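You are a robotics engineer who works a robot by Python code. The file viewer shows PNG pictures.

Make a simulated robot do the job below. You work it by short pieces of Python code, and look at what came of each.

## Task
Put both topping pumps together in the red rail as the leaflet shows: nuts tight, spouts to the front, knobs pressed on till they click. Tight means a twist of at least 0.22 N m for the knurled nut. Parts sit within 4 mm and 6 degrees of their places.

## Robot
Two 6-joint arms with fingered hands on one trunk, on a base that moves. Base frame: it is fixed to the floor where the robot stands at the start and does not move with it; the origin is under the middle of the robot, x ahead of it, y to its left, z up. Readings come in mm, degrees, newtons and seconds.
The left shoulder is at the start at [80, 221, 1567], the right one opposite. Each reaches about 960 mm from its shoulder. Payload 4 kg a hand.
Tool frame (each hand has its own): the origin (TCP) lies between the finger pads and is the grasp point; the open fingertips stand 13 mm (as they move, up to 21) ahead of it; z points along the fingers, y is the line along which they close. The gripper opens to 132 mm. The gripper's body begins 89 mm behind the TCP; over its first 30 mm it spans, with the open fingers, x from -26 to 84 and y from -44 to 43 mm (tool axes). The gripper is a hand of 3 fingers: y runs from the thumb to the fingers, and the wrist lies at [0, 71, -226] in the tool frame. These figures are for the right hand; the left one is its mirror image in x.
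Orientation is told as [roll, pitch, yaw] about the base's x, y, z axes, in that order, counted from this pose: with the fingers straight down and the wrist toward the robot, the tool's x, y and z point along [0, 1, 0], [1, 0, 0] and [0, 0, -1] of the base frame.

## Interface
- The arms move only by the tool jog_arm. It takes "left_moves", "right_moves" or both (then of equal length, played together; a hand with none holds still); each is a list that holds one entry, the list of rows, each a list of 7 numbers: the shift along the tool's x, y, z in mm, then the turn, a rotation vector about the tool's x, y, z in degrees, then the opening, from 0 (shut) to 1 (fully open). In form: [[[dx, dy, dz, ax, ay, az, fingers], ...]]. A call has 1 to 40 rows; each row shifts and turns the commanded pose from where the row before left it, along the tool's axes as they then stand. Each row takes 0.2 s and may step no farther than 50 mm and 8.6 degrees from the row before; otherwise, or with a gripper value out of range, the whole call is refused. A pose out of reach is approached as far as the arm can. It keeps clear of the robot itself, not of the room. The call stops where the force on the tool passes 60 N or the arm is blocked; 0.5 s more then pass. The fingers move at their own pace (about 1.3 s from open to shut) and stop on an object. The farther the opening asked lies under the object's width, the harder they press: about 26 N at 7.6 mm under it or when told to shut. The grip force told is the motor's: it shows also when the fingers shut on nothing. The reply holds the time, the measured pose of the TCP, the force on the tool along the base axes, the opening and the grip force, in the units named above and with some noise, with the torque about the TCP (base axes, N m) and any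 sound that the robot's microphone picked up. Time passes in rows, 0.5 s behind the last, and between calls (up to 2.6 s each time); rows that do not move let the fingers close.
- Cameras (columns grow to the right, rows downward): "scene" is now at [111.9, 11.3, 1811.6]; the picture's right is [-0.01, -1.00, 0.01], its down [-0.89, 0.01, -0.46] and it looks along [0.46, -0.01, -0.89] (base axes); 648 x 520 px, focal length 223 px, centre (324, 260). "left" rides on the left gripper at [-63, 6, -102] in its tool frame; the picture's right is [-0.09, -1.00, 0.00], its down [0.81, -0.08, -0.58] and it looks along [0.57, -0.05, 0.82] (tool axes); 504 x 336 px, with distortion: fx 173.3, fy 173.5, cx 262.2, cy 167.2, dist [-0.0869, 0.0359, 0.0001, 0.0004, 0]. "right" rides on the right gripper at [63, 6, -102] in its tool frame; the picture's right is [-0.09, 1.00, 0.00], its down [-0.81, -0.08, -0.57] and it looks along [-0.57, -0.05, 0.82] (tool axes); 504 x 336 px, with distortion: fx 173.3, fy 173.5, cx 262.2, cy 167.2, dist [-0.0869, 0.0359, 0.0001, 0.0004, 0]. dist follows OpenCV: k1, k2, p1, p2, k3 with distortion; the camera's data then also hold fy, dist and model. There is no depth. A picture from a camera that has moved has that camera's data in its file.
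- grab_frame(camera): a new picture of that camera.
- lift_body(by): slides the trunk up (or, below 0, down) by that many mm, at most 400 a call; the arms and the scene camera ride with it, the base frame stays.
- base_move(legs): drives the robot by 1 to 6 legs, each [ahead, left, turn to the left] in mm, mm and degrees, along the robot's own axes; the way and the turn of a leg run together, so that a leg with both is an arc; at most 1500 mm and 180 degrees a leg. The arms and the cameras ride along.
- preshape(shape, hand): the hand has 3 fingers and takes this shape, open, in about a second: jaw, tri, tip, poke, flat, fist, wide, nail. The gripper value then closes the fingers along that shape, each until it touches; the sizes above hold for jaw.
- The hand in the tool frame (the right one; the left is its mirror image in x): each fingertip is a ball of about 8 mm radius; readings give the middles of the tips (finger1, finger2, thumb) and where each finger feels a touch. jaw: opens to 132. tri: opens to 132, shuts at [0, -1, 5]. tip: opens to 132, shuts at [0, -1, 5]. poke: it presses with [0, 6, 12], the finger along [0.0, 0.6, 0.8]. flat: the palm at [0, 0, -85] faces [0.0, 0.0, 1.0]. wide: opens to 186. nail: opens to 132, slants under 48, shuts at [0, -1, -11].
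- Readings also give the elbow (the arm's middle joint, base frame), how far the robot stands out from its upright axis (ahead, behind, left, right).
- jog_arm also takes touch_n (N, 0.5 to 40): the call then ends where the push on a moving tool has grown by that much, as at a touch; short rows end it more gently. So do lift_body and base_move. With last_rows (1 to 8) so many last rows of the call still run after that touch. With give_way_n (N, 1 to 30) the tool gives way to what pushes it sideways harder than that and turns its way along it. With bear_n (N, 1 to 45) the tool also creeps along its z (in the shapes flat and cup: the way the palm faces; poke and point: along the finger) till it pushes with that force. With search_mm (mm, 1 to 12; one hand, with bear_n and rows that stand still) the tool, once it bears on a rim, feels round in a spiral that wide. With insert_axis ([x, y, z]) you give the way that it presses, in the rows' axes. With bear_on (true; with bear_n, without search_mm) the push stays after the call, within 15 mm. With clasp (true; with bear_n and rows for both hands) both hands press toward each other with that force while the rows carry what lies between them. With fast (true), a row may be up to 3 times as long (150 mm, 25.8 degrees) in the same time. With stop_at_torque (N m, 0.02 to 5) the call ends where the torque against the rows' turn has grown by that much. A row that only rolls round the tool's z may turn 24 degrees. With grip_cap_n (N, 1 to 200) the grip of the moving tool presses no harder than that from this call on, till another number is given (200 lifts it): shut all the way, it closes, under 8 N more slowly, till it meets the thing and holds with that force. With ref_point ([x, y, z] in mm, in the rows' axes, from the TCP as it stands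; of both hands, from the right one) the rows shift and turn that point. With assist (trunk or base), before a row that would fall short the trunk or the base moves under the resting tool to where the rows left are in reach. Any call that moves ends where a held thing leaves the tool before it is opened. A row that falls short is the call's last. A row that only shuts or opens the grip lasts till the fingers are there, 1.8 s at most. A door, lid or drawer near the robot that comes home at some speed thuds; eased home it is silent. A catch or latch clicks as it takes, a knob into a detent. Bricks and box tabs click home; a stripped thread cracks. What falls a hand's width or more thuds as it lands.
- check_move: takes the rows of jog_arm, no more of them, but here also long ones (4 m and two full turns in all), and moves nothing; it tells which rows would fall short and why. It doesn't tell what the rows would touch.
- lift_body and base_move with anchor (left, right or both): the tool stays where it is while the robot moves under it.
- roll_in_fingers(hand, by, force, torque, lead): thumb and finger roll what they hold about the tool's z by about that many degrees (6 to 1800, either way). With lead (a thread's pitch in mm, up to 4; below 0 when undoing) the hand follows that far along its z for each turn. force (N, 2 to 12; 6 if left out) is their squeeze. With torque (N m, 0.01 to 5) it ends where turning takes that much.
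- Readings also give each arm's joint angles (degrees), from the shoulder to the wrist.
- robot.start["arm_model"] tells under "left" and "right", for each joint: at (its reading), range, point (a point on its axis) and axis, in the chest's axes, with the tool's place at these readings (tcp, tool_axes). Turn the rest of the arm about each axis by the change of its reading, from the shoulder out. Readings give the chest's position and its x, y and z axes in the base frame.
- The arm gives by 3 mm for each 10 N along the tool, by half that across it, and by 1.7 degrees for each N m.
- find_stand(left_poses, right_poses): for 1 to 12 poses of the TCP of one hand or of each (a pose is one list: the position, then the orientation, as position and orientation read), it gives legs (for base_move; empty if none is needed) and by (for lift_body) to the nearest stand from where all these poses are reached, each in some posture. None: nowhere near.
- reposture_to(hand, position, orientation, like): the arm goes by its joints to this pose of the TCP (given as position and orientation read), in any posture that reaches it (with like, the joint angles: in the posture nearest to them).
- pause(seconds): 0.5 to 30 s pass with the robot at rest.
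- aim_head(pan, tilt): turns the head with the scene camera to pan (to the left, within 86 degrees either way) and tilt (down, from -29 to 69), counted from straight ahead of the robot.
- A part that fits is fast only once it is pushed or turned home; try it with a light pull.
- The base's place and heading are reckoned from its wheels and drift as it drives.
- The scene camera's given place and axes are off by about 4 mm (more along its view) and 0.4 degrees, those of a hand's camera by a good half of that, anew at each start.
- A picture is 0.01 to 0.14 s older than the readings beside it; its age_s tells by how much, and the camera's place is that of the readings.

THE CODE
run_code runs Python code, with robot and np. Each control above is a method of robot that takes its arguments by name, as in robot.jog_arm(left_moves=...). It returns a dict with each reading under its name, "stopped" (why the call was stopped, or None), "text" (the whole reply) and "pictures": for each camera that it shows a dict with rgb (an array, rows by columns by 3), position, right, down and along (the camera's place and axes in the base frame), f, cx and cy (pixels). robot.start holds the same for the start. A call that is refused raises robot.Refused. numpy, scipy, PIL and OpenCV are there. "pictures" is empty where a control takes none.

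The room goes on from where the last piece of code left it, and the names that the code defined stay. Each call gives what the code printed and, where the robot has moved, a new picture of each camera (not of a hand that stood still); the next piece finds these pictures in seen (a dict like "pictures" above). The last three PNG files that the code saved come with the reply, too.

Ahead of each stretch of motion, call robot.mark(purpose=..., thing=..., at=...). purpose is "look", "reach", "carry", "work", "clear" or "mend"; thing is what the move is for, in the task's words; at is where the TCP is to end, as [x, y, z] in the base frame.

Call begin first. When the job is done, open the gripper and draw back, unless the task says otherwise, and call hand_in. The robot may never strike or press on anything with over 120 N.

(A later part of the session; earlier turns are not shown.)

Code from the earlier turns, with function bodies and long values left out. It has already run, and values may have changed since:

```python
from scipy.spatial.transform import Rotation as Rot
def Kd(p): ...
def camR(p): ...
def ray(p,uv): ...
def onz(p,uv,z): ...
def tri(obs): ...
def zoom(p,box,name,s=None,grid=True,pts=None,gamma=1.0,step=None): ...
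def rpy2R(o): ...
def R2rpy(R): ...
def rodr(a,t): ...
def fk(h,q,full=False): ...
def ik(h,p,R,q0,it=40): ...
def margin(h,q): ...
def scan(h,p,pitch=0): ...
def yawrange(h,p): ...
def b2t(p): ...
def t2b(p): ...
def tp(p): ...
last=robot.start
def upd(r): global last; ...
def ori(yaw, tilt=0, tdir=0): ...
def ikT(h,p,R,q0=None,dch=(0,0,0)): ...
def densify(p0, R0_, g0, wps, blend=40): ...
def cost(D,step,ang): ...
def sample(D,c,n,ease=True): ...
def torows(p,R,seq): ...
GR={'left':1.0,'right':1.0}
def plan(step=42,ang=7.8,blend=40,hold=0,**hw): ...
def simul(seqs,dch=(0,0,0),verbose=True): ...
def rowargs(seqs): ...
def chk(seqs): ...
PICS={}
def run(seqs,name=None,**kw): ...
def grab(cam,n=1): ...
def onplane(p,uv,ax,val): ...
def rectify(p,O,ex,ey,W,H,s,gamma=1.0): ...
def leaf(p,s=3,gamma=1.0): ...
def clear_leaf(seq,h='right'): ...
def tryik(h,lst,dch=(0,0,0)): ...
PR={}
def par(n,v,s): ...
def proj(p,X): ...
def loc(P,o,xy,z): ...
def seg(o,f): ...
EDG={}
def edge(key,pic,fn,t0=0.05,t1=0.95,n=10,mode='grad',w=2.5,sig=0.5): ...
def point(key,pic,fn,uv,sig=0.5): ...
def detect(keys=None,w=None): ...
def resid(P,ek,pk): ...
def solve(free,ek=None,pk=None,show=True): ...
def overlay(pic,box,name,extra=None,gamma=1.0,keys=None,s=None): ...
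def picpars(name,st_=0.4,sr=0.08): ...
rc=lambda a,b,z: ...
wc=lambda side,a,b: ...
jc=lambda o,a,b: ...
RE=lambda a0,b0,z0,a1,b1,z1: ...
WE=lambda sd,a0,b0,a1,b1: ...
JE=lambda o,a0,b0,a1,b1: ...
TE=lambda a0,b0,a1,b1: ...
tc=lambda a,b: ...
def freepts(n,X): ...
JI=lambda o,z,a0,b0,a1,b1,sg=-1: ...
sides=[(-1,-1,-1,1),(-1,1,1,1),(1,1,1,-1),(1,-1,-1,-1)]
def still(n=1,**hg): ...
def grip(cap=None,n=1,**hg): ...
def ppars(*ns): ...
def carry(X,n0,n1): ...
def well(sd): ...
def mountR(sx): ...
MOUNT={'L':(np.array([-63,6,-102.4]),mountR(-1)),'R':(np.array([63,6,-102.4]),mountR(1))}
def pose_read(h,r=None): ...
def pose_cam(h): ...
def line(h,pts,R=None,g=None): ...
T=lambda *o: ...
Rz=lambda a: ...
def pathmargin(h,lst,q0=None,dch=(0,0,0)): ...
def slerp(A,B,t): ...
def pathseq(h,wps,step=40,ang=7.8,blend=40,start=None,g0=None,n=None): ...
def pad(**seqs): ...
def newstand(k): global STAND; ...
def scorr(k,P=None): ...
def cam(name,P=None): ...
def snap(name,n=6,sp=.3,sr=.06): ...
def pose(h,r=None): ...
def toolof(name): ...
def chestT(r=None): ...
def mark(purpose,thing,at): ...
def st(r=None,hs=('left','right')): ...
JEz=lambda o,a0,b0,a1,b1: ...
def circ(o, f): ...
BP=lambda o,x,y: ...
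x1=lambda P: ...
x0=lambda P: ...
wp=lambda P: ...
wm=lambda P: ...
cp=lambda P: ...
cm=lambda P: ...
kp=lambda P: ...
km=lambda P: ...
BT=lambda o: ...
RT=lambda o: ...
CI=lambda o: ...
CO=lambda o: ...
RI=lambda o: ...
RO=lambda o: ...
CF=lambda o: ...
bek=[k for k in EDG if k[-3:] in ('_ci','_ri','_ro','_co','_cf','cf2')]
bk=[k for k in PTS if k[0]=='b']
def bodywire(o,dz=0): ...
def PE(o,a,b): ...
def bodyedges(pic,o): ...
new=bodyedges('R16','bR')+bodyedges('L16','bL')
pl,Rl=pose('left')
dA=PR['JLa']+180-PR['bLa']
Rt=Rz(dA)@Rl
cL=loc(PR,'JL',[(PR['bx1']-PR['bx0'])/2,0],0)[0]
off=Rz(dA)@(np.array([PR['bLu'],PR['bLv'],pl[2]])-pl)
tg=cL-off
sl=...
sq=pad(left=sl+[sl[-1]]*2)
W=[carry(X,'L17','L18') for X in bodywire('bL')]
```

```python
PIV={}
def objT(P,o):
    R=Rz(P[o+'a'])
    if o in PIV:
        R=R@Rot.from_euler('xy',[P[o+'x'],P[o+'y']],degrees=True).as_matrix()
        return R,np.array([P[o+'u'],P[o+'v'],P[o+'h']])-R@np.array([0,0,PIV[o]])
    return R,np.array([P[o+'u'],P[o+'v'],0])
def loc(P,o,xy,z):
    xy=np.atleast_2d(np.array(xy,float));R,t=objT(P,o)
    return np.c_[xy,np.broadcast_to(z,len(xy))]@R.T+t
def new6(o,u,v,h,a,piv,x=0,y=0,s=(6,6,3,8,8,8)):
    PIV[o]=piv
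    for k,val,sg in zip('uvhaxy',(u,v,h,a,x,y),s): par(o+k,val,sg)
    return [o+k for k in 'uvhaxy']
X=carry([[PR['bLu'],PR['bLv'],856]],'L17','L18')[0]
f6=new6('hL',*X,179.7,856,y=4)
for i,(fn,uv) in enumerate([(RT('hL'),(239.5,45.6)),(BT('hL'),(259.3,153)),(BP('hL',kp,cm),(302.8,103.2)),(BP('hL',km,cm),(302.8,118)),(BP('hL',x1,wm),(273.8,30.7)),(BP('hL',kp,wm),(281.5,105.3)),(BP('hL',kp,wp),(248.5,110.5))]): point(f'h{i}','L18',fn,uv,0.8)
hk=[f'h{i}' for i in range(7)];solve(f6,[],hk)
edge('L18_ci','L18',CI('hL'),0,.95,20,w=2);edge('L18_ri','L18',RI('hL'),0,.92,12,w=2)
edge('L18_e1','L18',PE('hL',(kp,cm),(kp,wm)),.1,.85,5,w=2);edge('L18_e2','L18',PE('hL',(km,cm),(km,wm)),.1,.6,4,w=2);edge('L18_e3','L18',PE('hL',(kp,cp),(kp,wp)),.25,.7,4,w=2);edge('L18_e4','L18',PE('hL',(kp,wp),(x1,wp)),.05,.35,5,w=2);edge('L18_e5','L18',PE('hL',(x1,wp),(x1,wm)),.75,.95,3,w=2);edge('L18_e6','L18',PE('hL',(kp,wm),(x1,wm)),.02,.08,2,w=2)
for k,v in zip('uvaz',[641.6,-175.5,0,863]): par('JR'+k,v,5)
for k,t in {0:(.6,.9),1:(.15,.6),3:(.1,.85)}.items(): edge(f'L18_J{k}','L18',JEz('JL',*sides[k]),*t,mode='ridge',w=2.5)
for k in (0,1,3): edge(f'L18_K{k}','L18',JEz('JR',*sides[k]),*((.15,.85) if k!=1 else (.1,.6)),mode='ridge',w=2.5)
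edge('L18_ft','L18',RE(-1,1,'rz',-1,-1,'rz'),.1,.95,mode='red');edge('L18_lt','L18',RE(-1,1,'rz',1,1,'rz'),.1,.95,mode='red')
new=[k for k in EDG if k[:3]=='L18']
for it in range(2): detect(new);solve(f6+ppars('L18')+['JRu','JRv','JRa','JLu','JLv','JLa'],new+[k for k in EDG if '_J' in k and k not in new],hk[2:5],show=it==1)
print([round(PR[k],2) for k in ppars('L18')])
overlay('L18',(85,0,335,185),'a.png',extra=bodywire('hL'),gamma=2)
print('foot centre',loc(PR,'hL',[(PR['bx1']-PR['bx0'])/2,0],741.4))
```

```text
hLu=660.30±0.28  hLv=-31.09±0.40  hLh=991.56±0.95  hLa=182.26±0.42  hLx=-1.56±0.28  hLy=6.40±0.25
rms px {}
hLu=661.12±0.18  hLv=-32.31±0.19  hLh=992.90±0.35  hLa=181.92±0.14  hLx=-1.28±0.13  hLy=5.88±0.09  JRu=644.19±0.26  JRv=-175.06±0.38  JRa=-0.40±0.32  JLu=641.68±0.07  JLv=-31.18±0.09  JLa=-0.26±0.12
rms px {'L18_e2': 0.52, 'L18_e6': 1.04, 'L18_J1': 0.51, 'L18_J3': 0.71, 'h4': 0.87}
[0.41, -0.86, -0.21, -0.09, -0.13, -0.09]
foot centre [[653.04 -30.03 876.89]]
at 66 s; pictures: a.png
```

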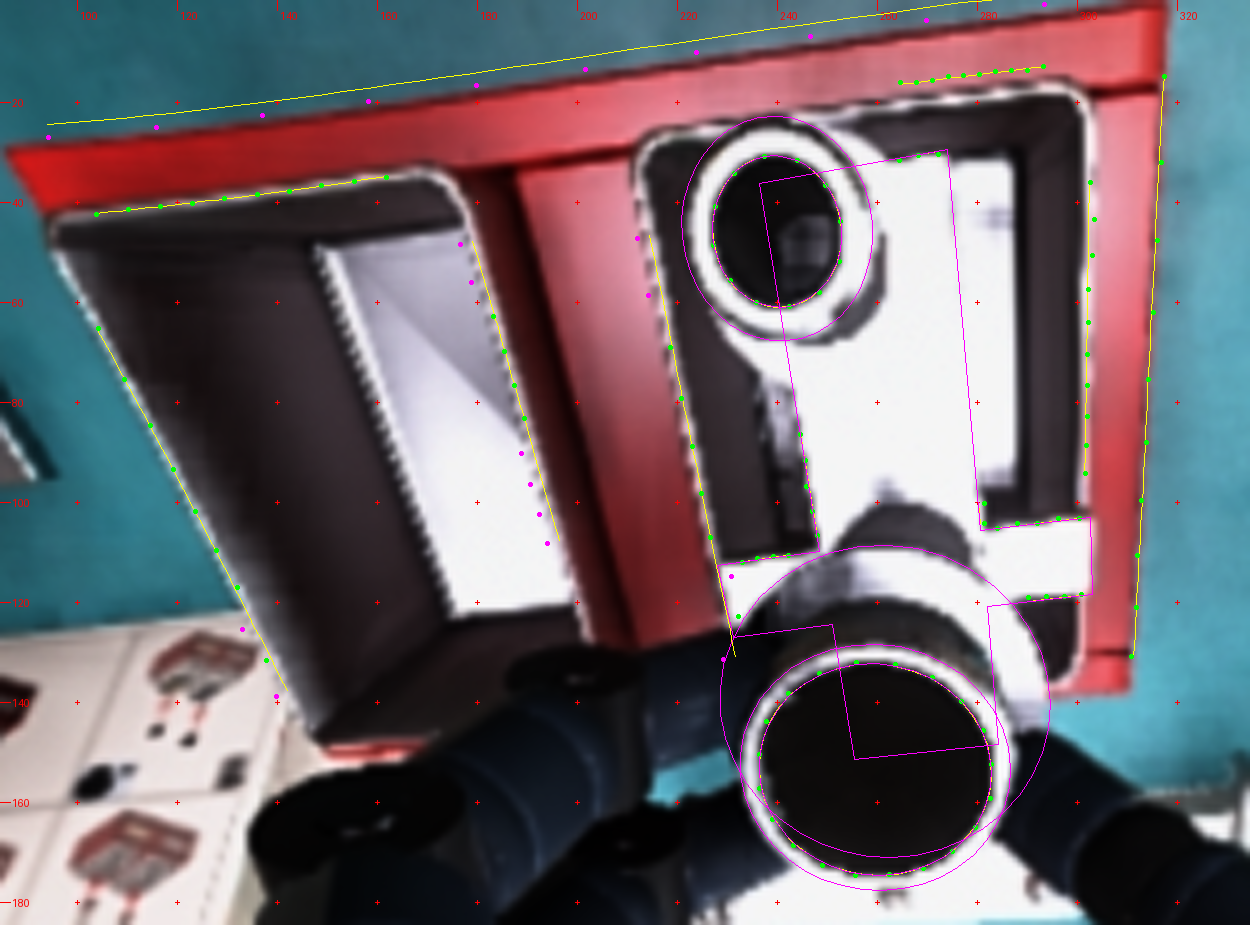

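```python
for k in ppars('L18'): PR[k]=0
def railwire():
    P=PR;t=np.linspace(0,1,12);c=[(-1,-1),(-1,1),(1,1),(1,-1),(-1,-1)]
    return [np.vstack([RE(*a,'rz',*b,'rz')(P,t) for a,b in zip(c[:-1],c[1:])]),RE(-1,-1,'rb',-1,1,'rb')(P,t)]+[np.vstack([JEz(o,*s)(P,t) for s in sides]) for o in ('JL','JR')]
def tabwire(): t=np.linspace(0,1,40);return [TE(0,-1,0,1)(PR,t),TE(1,-1,1,1)(PR,t),TE(0,1,1,1)(PR,t)]
overlay('L18',(0,0,504,260),'a.png',extra=railwire()+tabwire()[1:]+[PR_ for PR_ in [np.array([[PR['lidLsu'],PR['lidLsv'],PR['lidLsz']]])]]+bodywire('bR'),keys=[],s=3)
overlay('S18',(315,255,400,345),'b.png',extra=railwire()+tabwire(),keys=[])
overlay('L16',(260,130,504,336),'c.png',extra=railwire(),keys=[])
print(pose('left')[0],pose('left',last)[0])
```

```text
[664.57 -29.21 997.81] [663.59 -31.51 996.6 ]
at 66 s; pictures: a.png, b.png, c.png
```

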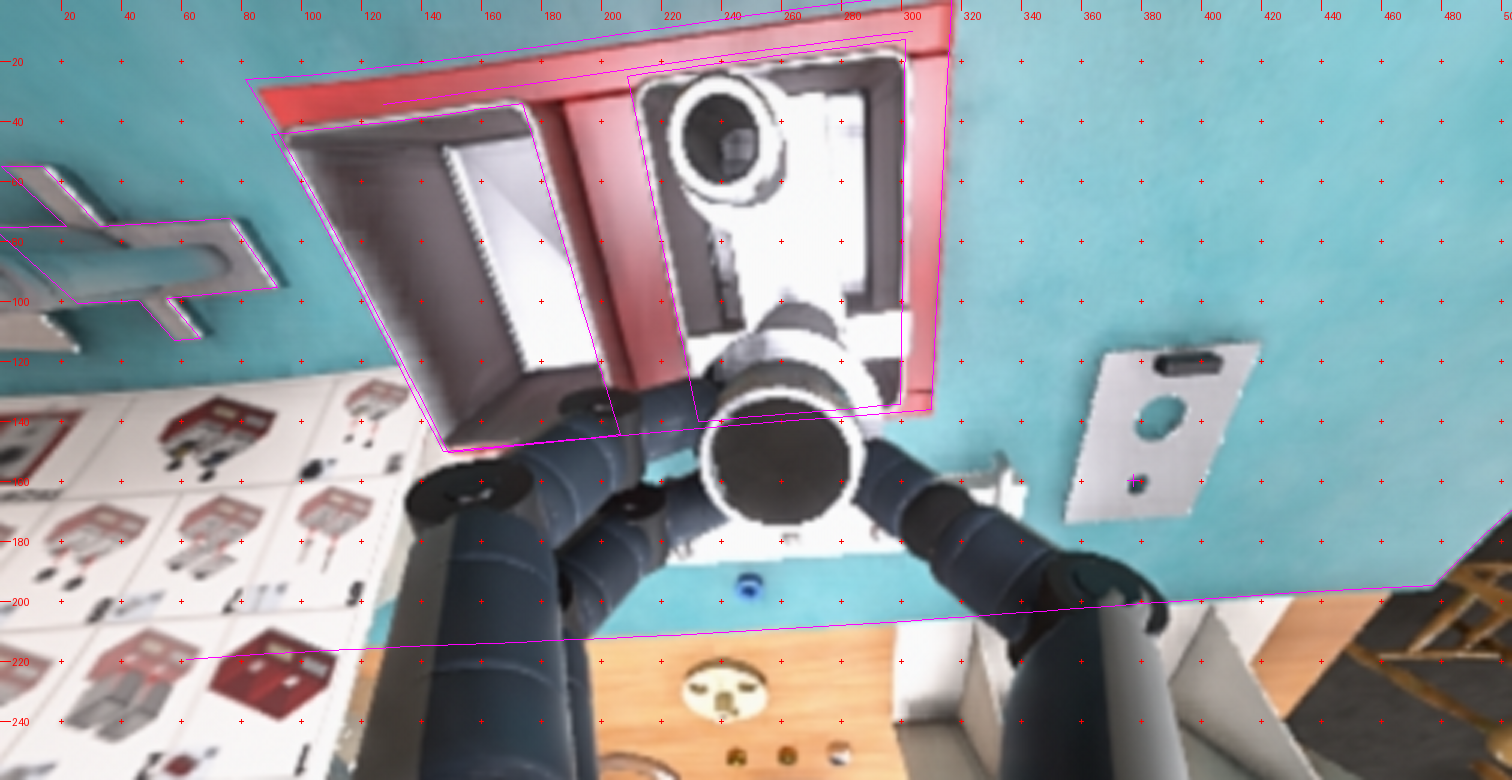

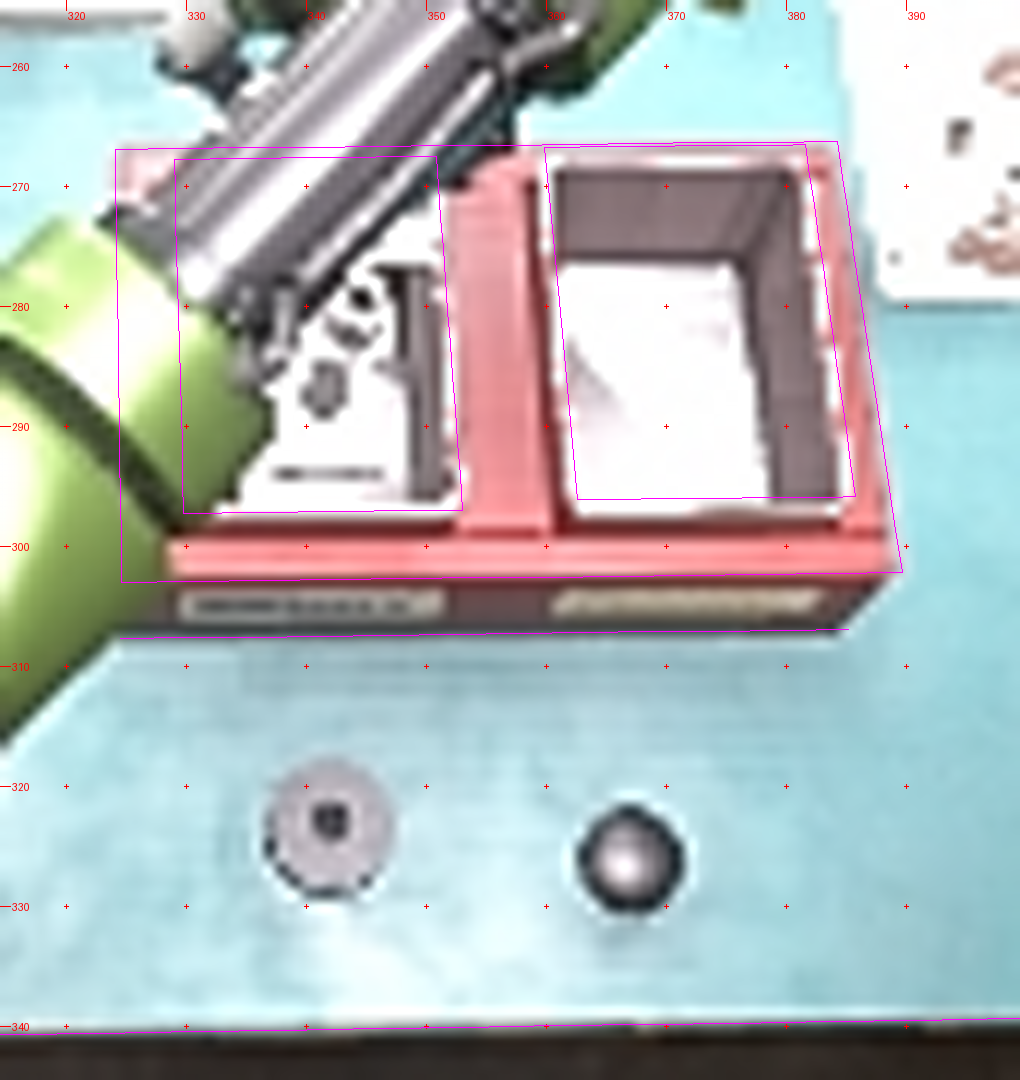

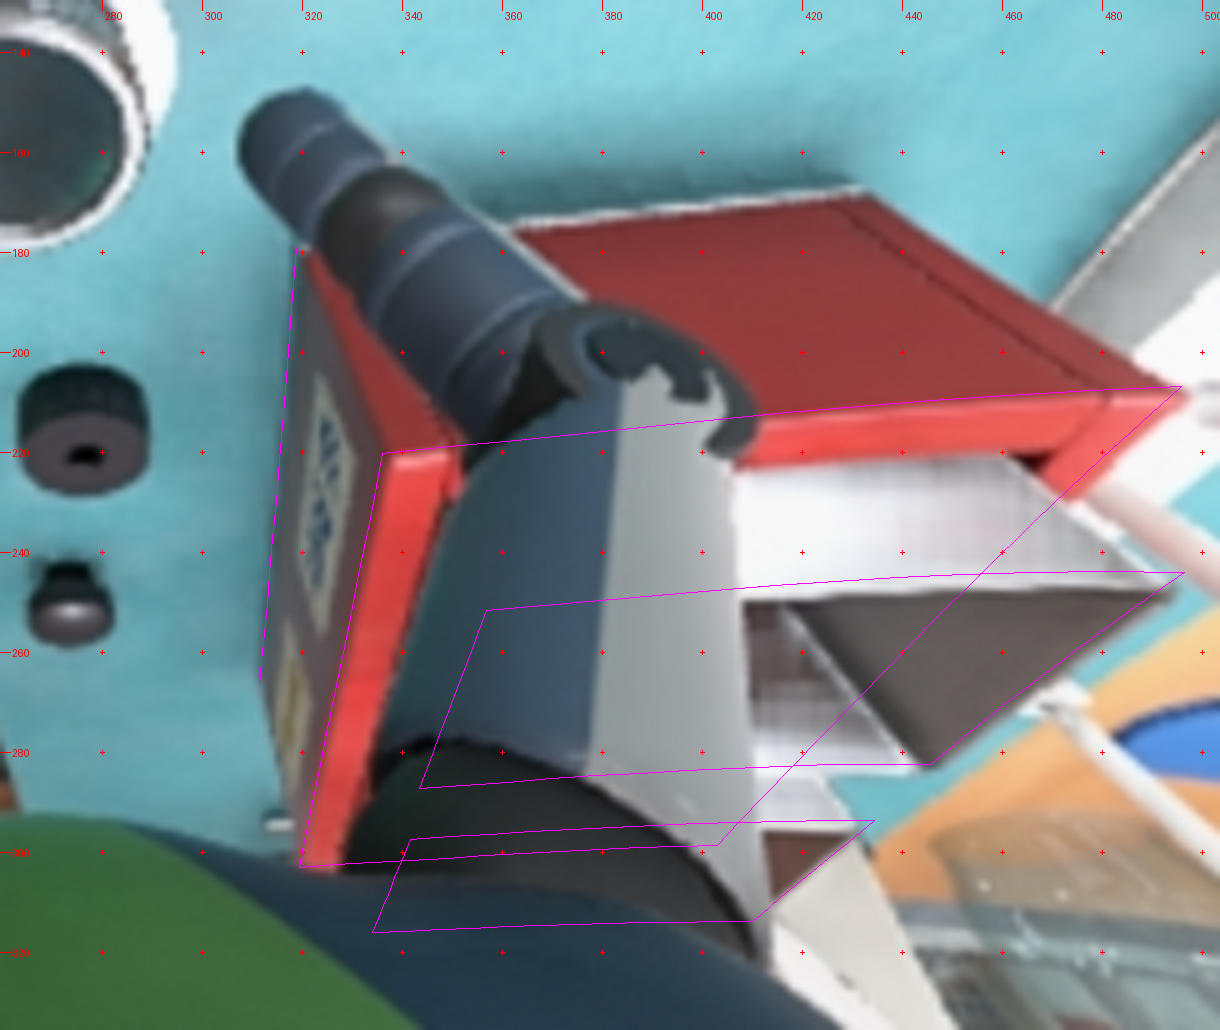

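```python
picpars('L18',3,.5);PR.update(L18_t0=-3,JRu=641.7,JRv=-175.3,JRa=-.3,JLu=641.7,JLv=-31.25,JLa=-.26)
for k in ('hLu',): PR[k]-=3
edge('L18_ft','L18',RE(-1,1,'rz',-1,-1,'rz'),.1,.95,mode='red',w=4);edge('L18_bt','L18',RE(1,1,'rz',1,-1,'rz'),.01,.06,3,mode='red');edge('L18_bt2','L18',RE(1,1,'rz',1,-1,'rz'),.91,.98,3,mode='red')
edge('L18_rt','L18',RE(-1,-1,'rz',1,-1,'rz'),.01,.07,3,mode='red');edge('L18_tb','L18',TE(1,-1,1,1),.45,.62,5,w=3)
edge('L18_b1','L18',PE('bR',(x1,wp),(x1,wm)),.1,.9,4,w=2);edge('L18_b2','L18',PE('bR',(kp,wp),(x1,wp)),.2,.9,5,w=2)
edge('L18_J2','L18',JEz('JL',*sides[2]),.08,.15,2,mode='ridge',w=2);edge('L18_K2','L18',JEz('JR',*sides[2]),.7,.9,3,mode='ridge',w=2)
new=[k for k in EDG if k[:3]=='L18']
for it in range(3): detect(new);solve(f6+ppars('L18')+['JRu','JRv','JRa'],new,hk[2:5],show=it==2)
print([round(PR[k],2) for k in ppars('L18')])
overlay('L18',(0,0,335,220),'a.png',extra=bodywire('hL'),gamma=1.5)
print('foot centre',loc(PR,'hL',[(PR['bx1']-PR['bx0'])/2,0],741.4))
```

```text
hLu=656.78±0.33  hLv=-32.06±0.32  hLh=992.05±0.42  hLa=182.12±0.14  hLx=-1.15±0.15  hLy=6.10±0.13  JRu=640.93±0.21  JRv=-174.66±0.34  JRa=-0.26±0.31
rms px {'L18_e6': 1.0, 'L18_J3': 0.74, 'L18_bt2': 0.8, 'L18_b2': 0.51, 'h4': 0.88}
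[-4.39, -0.62, -1.33, -0.32, -0.09, -0.28]
foot centre [[649.14 -30.03 876.01]]
at 66 s; pictures: a.png
```

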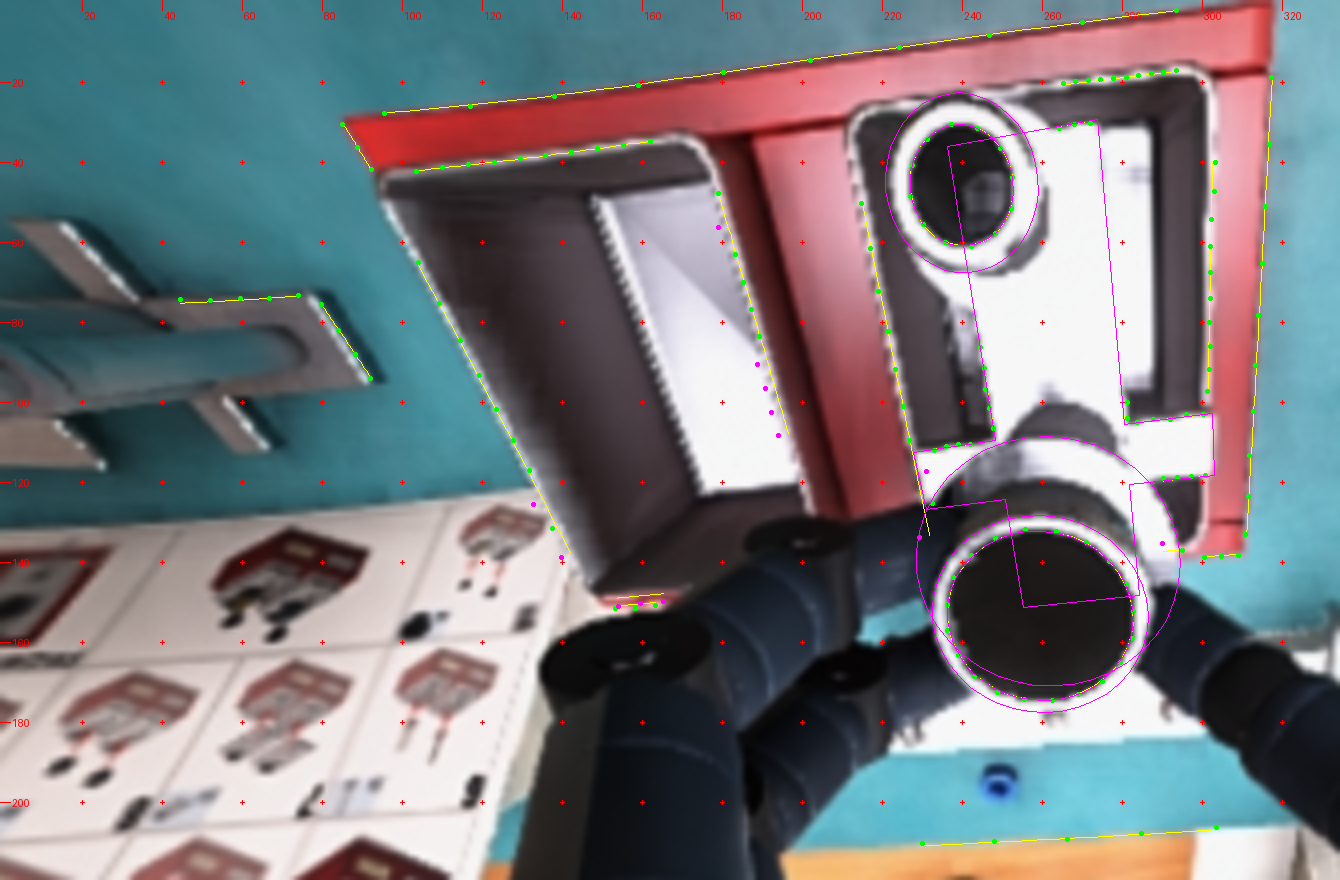

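```python
def toolreg(name):
    P=dict(PR);c=name[0]
    for i in range(3): P[f'{c}t{i}']=0;P[f'{c}r{i}']=0
    p=cam(name,P);M=MOUNT[c];R=camR(p).T@M[1].T;return p['position']-R@M[0],R
def run(seqs,start=None,**kw):
    A={h+'_moves':torows(*((start or {}).get(h) or pose(h)),s) for h,s in seqs.items()};n=len(next(iter(seqs.values())))
    for i in range(0,n,40):
        r=upd(robot.jog_arm(**{k:[v[i:i+40]] for k,v in A.items()},**kw))
        if r['stopped']: break
    for h in seqs: GR[h]=float(seqs[h][-1][2])
    st(r,tuple(seqs));return r
def bodyseq(o,pic,J,zs,tilts):
    hp,hR=toolreg(pic);Rb,tb=objT(PR,o);fc=np.array([(PR['bx1']-PR['bx0'])/2,0,741.4]);f0=Rb@fc+tb;out=[]
    for z,(tx,ty) in zip(zs,tilts):
        Rn=Rz(PR[J+'a']+180)@Rot.from_euler('xy',[tx,ty],degrees=True).as_matrix();D=Rn@Rb.T
        fn=np.array([PR[J+'u'],PR[J+'v'],z])+Rz(PR[J+'a']+180)@np.array([-4*np.radians(ty),4*np.radians(tx),0])
        out.append((fn+D@(hp-f0),D@hR,0))
    return out,(hp,hR)
zs=[876,875,873,870,866,862,858,853,845,830,815,800,785,772,766,764,762.5,761,759.5,758,756.5,755,753.5,752]
ty=np.interp(zs,[780,845],[0,PR['hLy']])
s,H0=bodyseq('hL','L18','JL',zs,[(0,t) for t in ty])
s[0]=((s[0][0]+H0[0])/2,slerp(H0[1],s[0][1],.5),0)
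print(H0[0],s[1][0],s[-1][0],R2rpy(s[-1][1]));simul({'left':s})
mark('carry','left pump body',s[-5][0]);r=run({'left':s},start={'left':H0},touch_n=6)
```

```text
[660.73 -30.1  996.84] [653.71 -29.41 995.81] [666.05 -29.47 870.9 ] [  -5.12   -3.07 -103.22]
left rows 24 min margin 4.8 at 0 [-42, 25, 0, 69, -36, -110, -68] max err 10.0 end [-40, 46, 0, 9, -31, -79, -53]
left p [667.4 -29.8 900.2] rpy [  -5.7   -2.3 -103. ] F [ 0.2 -0.7 -4.3] T [-0.06 -0.09  0.02] w 29.4 gf 26.2 q [-41, 37, 0, 32, -31, -92, -59] touch [[-9.5, 20.5, 4.8], [9.0, 17.0, 7.1], [-2.0, -14.0, 2.8]]
t 71.3 stopped None chest z 1569.0
  > left hand out of reach, approached as far as the arm can: row 14 (row 14: the arm is stretched; short by 9.0 mm and 0.0 degrees)
at 71 s; pictures: scene, left
```

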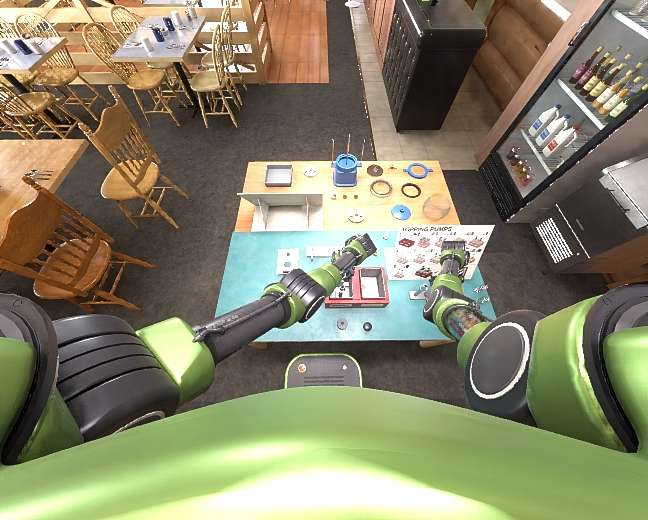

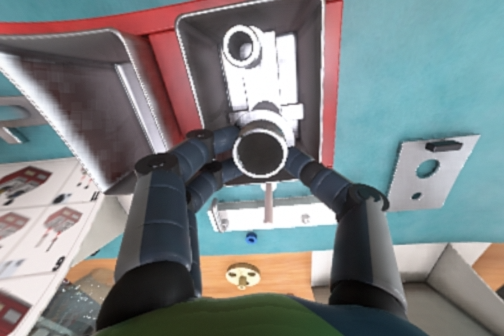

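```python
r=upd(robot.lift_body(by=-32,anchor='right',touch_n=6));st()
```

```text
left p [666.2 -28.3 879.7] rpy [  -5.1   -2.9 -103.1] F [ 0.5 -0.9 -3.1] T [-0.08 -0.09  0.03] w 29.6 gf 25.6 q [-41, 35, 0, 36, -31, -93, -60] touch [[-10.0, 20.4, 4.4], [9.7, 16.5, 6.1], [-1.9, -13.5, 3.4]]
right p [ 612.6 -466.   860.4] rpy [ 0.1 -0.3 25. ] F [-0.5 -0.7  2.2] T [ 0.03 -0.01  0.04] w 30.8 gf 26.8 q [32, 23, 0, 52, -32, -98, -55] touch [[7.2, 23.2, 13.8], [-6.7, 23.9, 14.0], [1.1, -18.4, 4.6]]
t 73.5 stopped the force on the tool changed by as much as was asked; the commanded pose is now the measured one chest z 1546.7
at 73 s; pictures: scene, left
```

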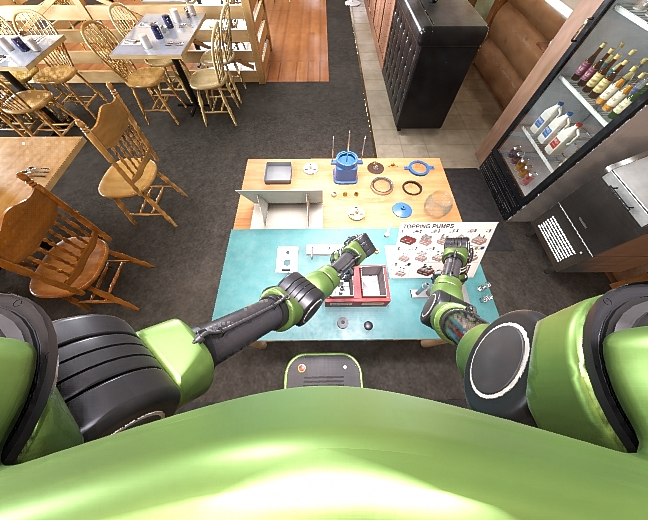

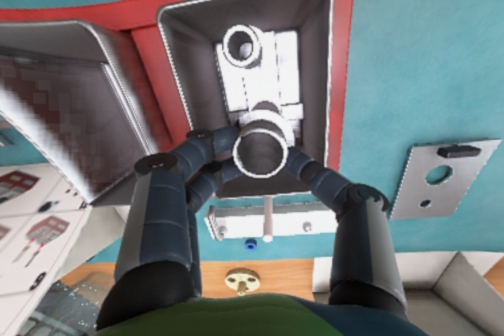

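```python
snap('L19',8,3,.5);snap('S19')
X=carry([[PR['hLu'],PR['hLv'],PR['hLh']]],'L18','L19')[0]
f6=new6('iL',*X,179.7,856)
def try_edges(pic,lst):
    ks=[]
    for i,(fn,t0,t1,n,mode,w) in enumerate(lst): edge(f'{pic}_{len([k for k in EDG if k.startswith(pic+"_")])}x',pic,fn,t0,t1,n,mode,w);ks.append(list(EDG)[-1])
    return ks
new=try_edges('L19',[(JEz('JL',*sides[1]),.15,.8,8,'ridge',6),(JEz('JL',*sides[3]),.4,.85,8,'ridge',6),(JEz('JL',*sides[2]),.08,.25,4,'ridge',5),(JEz('JL',*sides[0]),.1,.2,2,'ridge',6),(RE(-1,1,'rz',1,1,'rz'),.1,.95,8,'red',5),(JEz('JR',*sides[0]),.4,.85,6,'ridge',5),(JEz('JR',*sides[3]),.1,.6,6,'ridge',5),(TE(1,-1,1,1),.47,.62,5,'grad',4)])
for it in range(3): detect(new,w=None if it==0 else 2.5);solve(ppars('L19'),new,[],show=it==2)
print([round(PR[k],2) for k in ppars('L19')])
X=carry([[PR['hLu'],PR['hLv'],PR['hLh']]],'L18','L19')[0];f6=new6('iL',*X,179.7,856)
n2=try_edges('L19',[(CI('iL'),0,.95,20,'grad',3),(RI('iL'),0,.92,12,'grad',3),(PE('iL',(kp,cm),(kp,wm)),.1,.4,3,'grad',2.5),(PE('iL',(km,cm),(km,wm)),.1,.4,3,'grad',2.5),(PE('iL',(kp,cm),(km,cm)),.2,.8,3,'grad',2.5),(PE('iL',(x1,wp),(x1,wm)),.75,.95,3,'grad',2.5),(PE('iL',(kp,wm),(x1,wm)),.1,.9,5,'grad',2)])
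for it in range(2): detect(n2);solve(f6,n2,[],show=it==1)
overlay('L19',(140,0,360,260),'a.png',extra=bodywire('iL'),gamma=2);zoom(PICS['L19'],(195,185,345,260),'b.png',gamma=3);zoom(PICS['L11'],(165,185,275,245),'c.png',gamma=3)
print('foot centre',loc(PR,'iL',[(PR['bx1']-PR['bx0'])/2,0],741.4))
```

```text
rms px {'L19_4x': 0.51, 'L19_7x': 0.57}
[-1.65, 1.39, -0.38, -0.3, -0.4, -0.61]
iLu=660.39±0.07  iLv=-29.80±0.12  iLh=875.04±0.23  iLa=180.22±0.14  iLx=0.70±0.13  iLy=0.61±0.10
rms px {'L19_8x': 0.59, 'L19_11x': 0.95, 'L19_14x': 1.07}
foot centre [[641.76 -31.28 760.25]]
at 73 s; pictures: a.png, b.png, c.png
```

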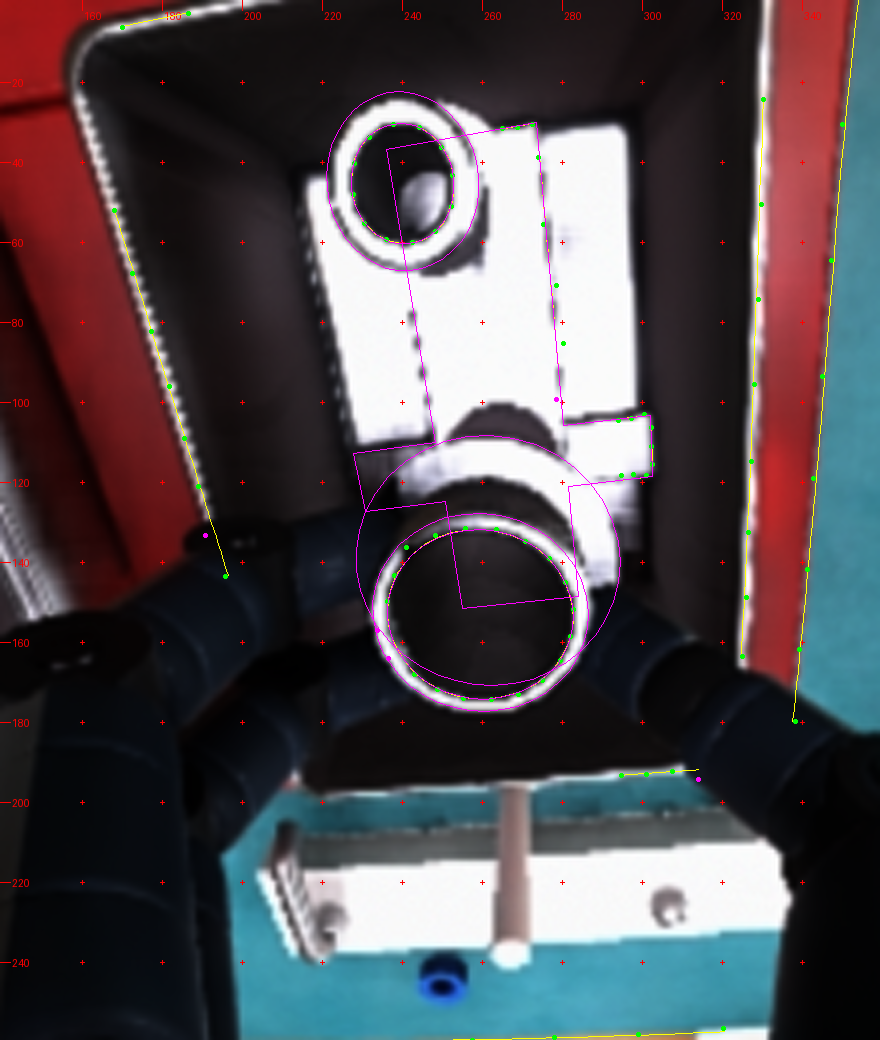

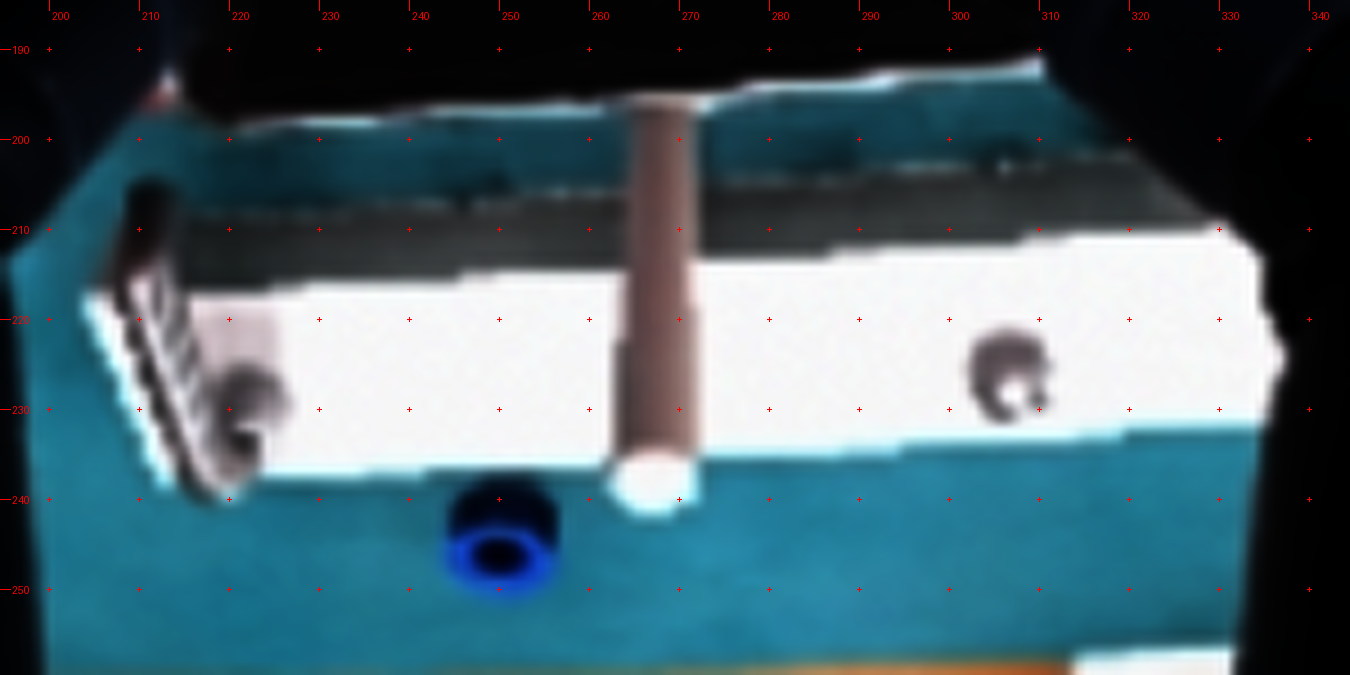

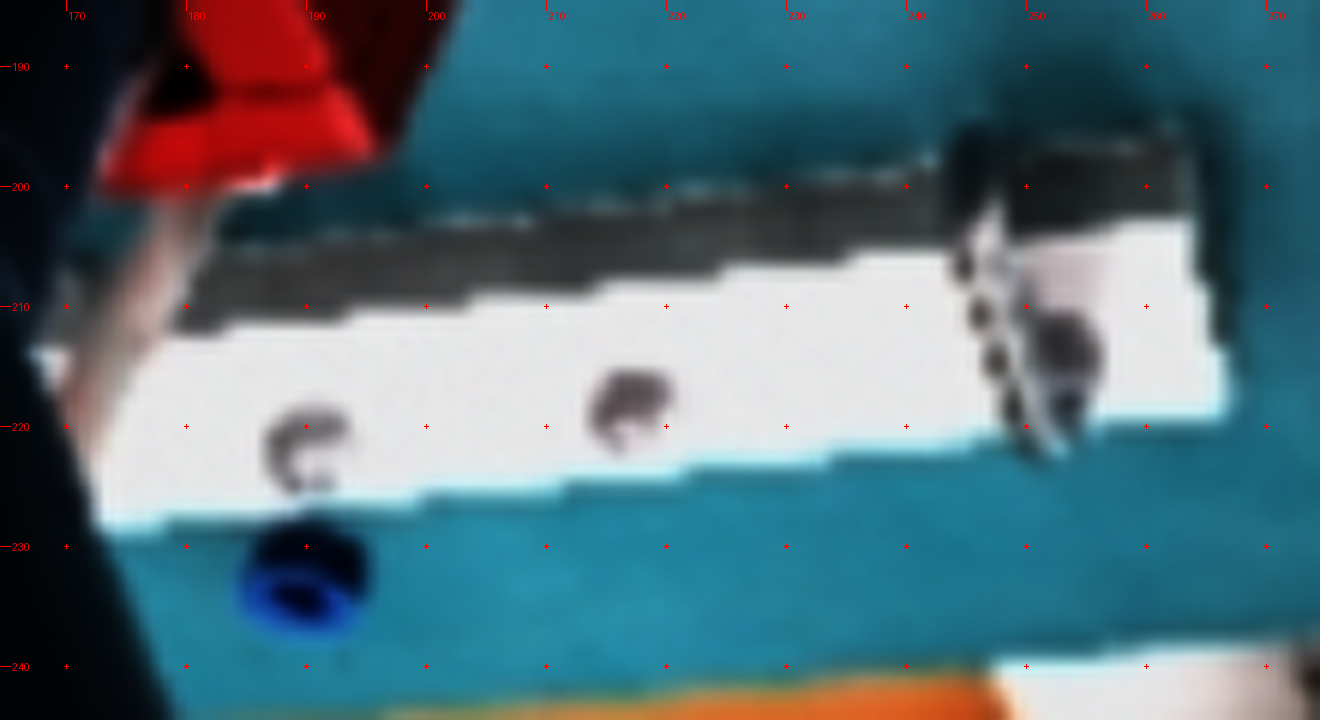

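```python
print('ballL',T(('L19',(306.5,226.3)),('L11',(217,218.7)),('S1',(292.7,251.2)),('L9',(279,232))))
print('ballR',T(('L11',(190,222)),('R4',(463,120)),('S1',(305.6,251.2))))
print('pist2 top',T(('L19',(267,238.3)),('L9',(244,249)),('L2',(107,158.3)),('L14',(459,219))))
print('pist1 top',T(('L2',(44,192.7)),('L14',(474.5,284.5)),('R13',(218.5,249.5))))
print('blue top',T(('L19',(250,256)),('L11',(189.3,234.2)),('R4',(408,141))))
print('yellow top',T(('L2',(67.3,145)),('L5',(28,192)),('L10',(192.5,214.5))))
p,R=pose('left');r=run(line('left',[(p+[0.5,0,-6],0.8)]),touch_n=5)
```

```text
ballL (array([853.54,  18.03, 776.54]), [1.6891105284472878, 1.6562001558032575, 2.5765958667307403, 0.35102370320400056])
ballR (array([855.21, -51.54, 773.6 ]), [2.1192145396309394, 1.5188877358998565, 3.1662422124548733])
pist2 top (array([785.67, -40.68, 851.38]), [1.403412622774864, 0.5119653135962251, 2.7869684153187944, 1.064493394147094])
pist1 top (array([ 947.85, -303.07,  851.51]), [1.3820809010653083, 1.8999291644517315, 1.1289019818941497])
blue top (array([ 939.1 , -100.06,  756.6 ]), [15.90550967004615, 6.711848664984605, 9.350426131360804])
yellow top (array([ 846.41, -234.01,  761.58]), [0.6290990612784177, 0.6915555833031697, 0.06950209522837844])
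left p [666.2 -26.9 878.1] rpy [  -5.    -2.9 -103.1] F [ 0.  -0.6 -3.5] T [-0.06 -0.1  -0.01] w 30.0 gf 26.1 q [-41, 35, 0, 36, -31, -93, -60] touch [[-9.5, 21.1, 5.2], [9.1, 16.6, 7.3], [-2.1, -13.0, 3.0]]
t 75.2 stopped stopped in row 6 (left hand): the force on the tool changed by as much as was asked; the commanded pose now lies on the row's line, as far along as the tool got chest z 1546.6
at 75 s; pictures: scene
```

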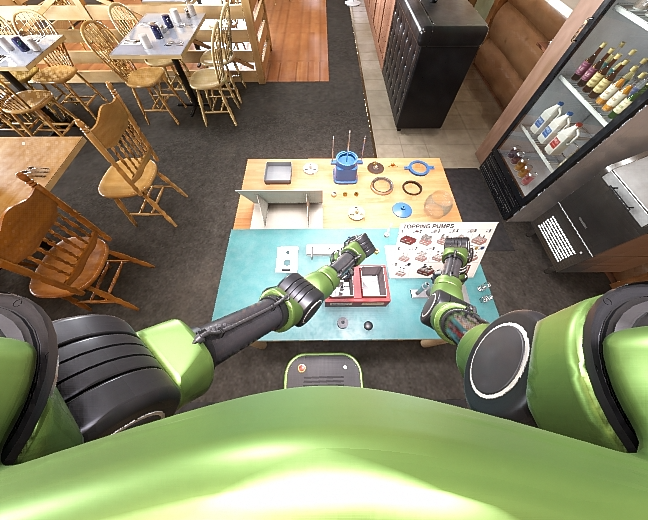

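```python
pl,Rl=pose('left');pr,Rr=pose('right')
dA=PR['JRa']+180-PR['bRa'];Rt=Rz(dA)@Rr
cR=loc(PR,'JR',[(PR['bx1']-PR['bx0'])/2,0],0)[0];tg=cR+[-9,0,0]
sr=[(pr,Rr,0)]*2+pathseq('right',[(pr+[0,2,45],Rz(4)@Rr,0),([625,-405,985],Rz(35)@Rr,0),([645,-270,1003],Rz(70)@Rr,0),([*tg[:2],999],Rt,0)],step=34,blend=35)
RbL=ori(-165,15,-15)
sl=[(pl,Rl,0.42)]+pathseq('left',[(pl+[0,0,50],Rl,0.42),([720,60,990],None,None),([815,80,1020],RbL,0.3)],g0=0.42,blend=30)
sq=pad(left=sl,right=sr+[sr[-1]]*2)
ok=simul(sq);c=chk(sq)
if ok and 'every row is in reach' in c['text']:
    mark('carry','right pump body',[*cR[:2],878]);r=run(sq)
```

```text
left rows 18 min margin 13.6 at 2 [-39, 29, 0, 55, -33, -101, -70] max err 0.0 end [-23, 17, 0, 84, -30, -56, -133]
right rows 18 min margin 9.8 at 4 [27, 17, 0, 74, -38, -105, -72] max err 0.0 end [-10, 2, 0, 104, -39, -93, -112]
every row is in reach
left fingertips at the last pose, as now bent (base frame): [[733.0, 305.0, 1009.0], [749.0, 287.0, 1013.0], [775.0, 318.0, 1024.0]]
right fingertips at the last pose, as now bent (base frame): [[650.0, 28.0, 994.0], [667.0, 45.0, 994.0], [689.0, 2.0, 997.0]]
left p [ 816.7   79.3 1021.7] rpy [   8.    12.9 -164.3] F [-0.  -0.4 -0.1] T [ 0.01 -0.03 -0.01] w 40.1 gf 0.2 q [-24, 16, 0, 86, -31, -57, -132] touch None
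right p [ 651.4 -174.6  999.8] rpy [ -0.   -0.6 114.8] F [ 0.2  0.4 -3.3] T [-0.02 -0.03  0.05] w 29.7 gf 26.2 q [-8, 0, 0, 107, -38, -92, -112] touch [[8.8, 18.8, 5.5], [-9.8, 19.1, 6.3], [-0.8, -15.0, 2.3]]
t 80.0 stopped None chest z 1545.4
at 80 s; pictures: scene, right, left
```

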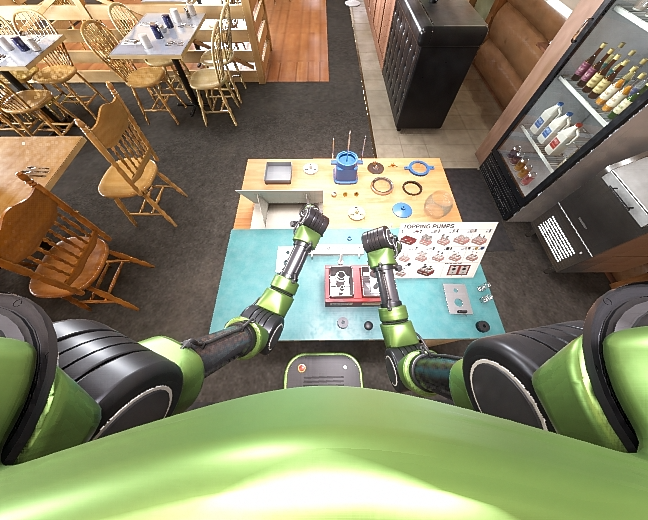

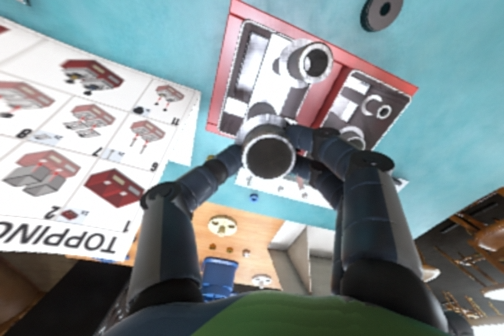

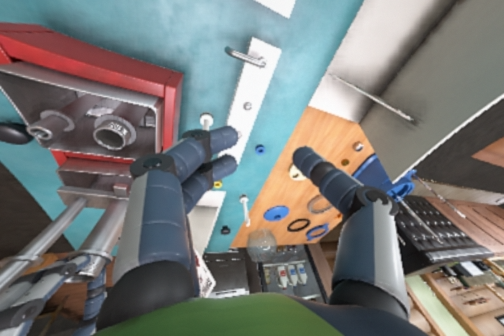

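```python
snap('R20',8,3,.5);snap('L20',8,3,.5);snap('S20')
print('knob2',onz(cam('L20'),(225.5,230),760))
W=[carry(X,'R17','R20') for X in bodywire('bR')]
for k,v in zip('uvhaxy',(661.5,-31.3,873.2,179.8,0,0)): PR['iL'+k]=v
overlay('R20',(195,0,430,200),'a.png',extra=railwire()+W+bodywire('iL'),gamma=1.5);overlay('L20',(0,10,260,300),'b.png',extra=railwire()+W+bodywire('iL'));zoom(PICS['L20'],(180,30,300,250),'c.png',gamma=1.5)
```

```text
knob2 [ 934.84 -509.82  760.  ]
at 80 s; pictures: a.png, b.png, c.png
```

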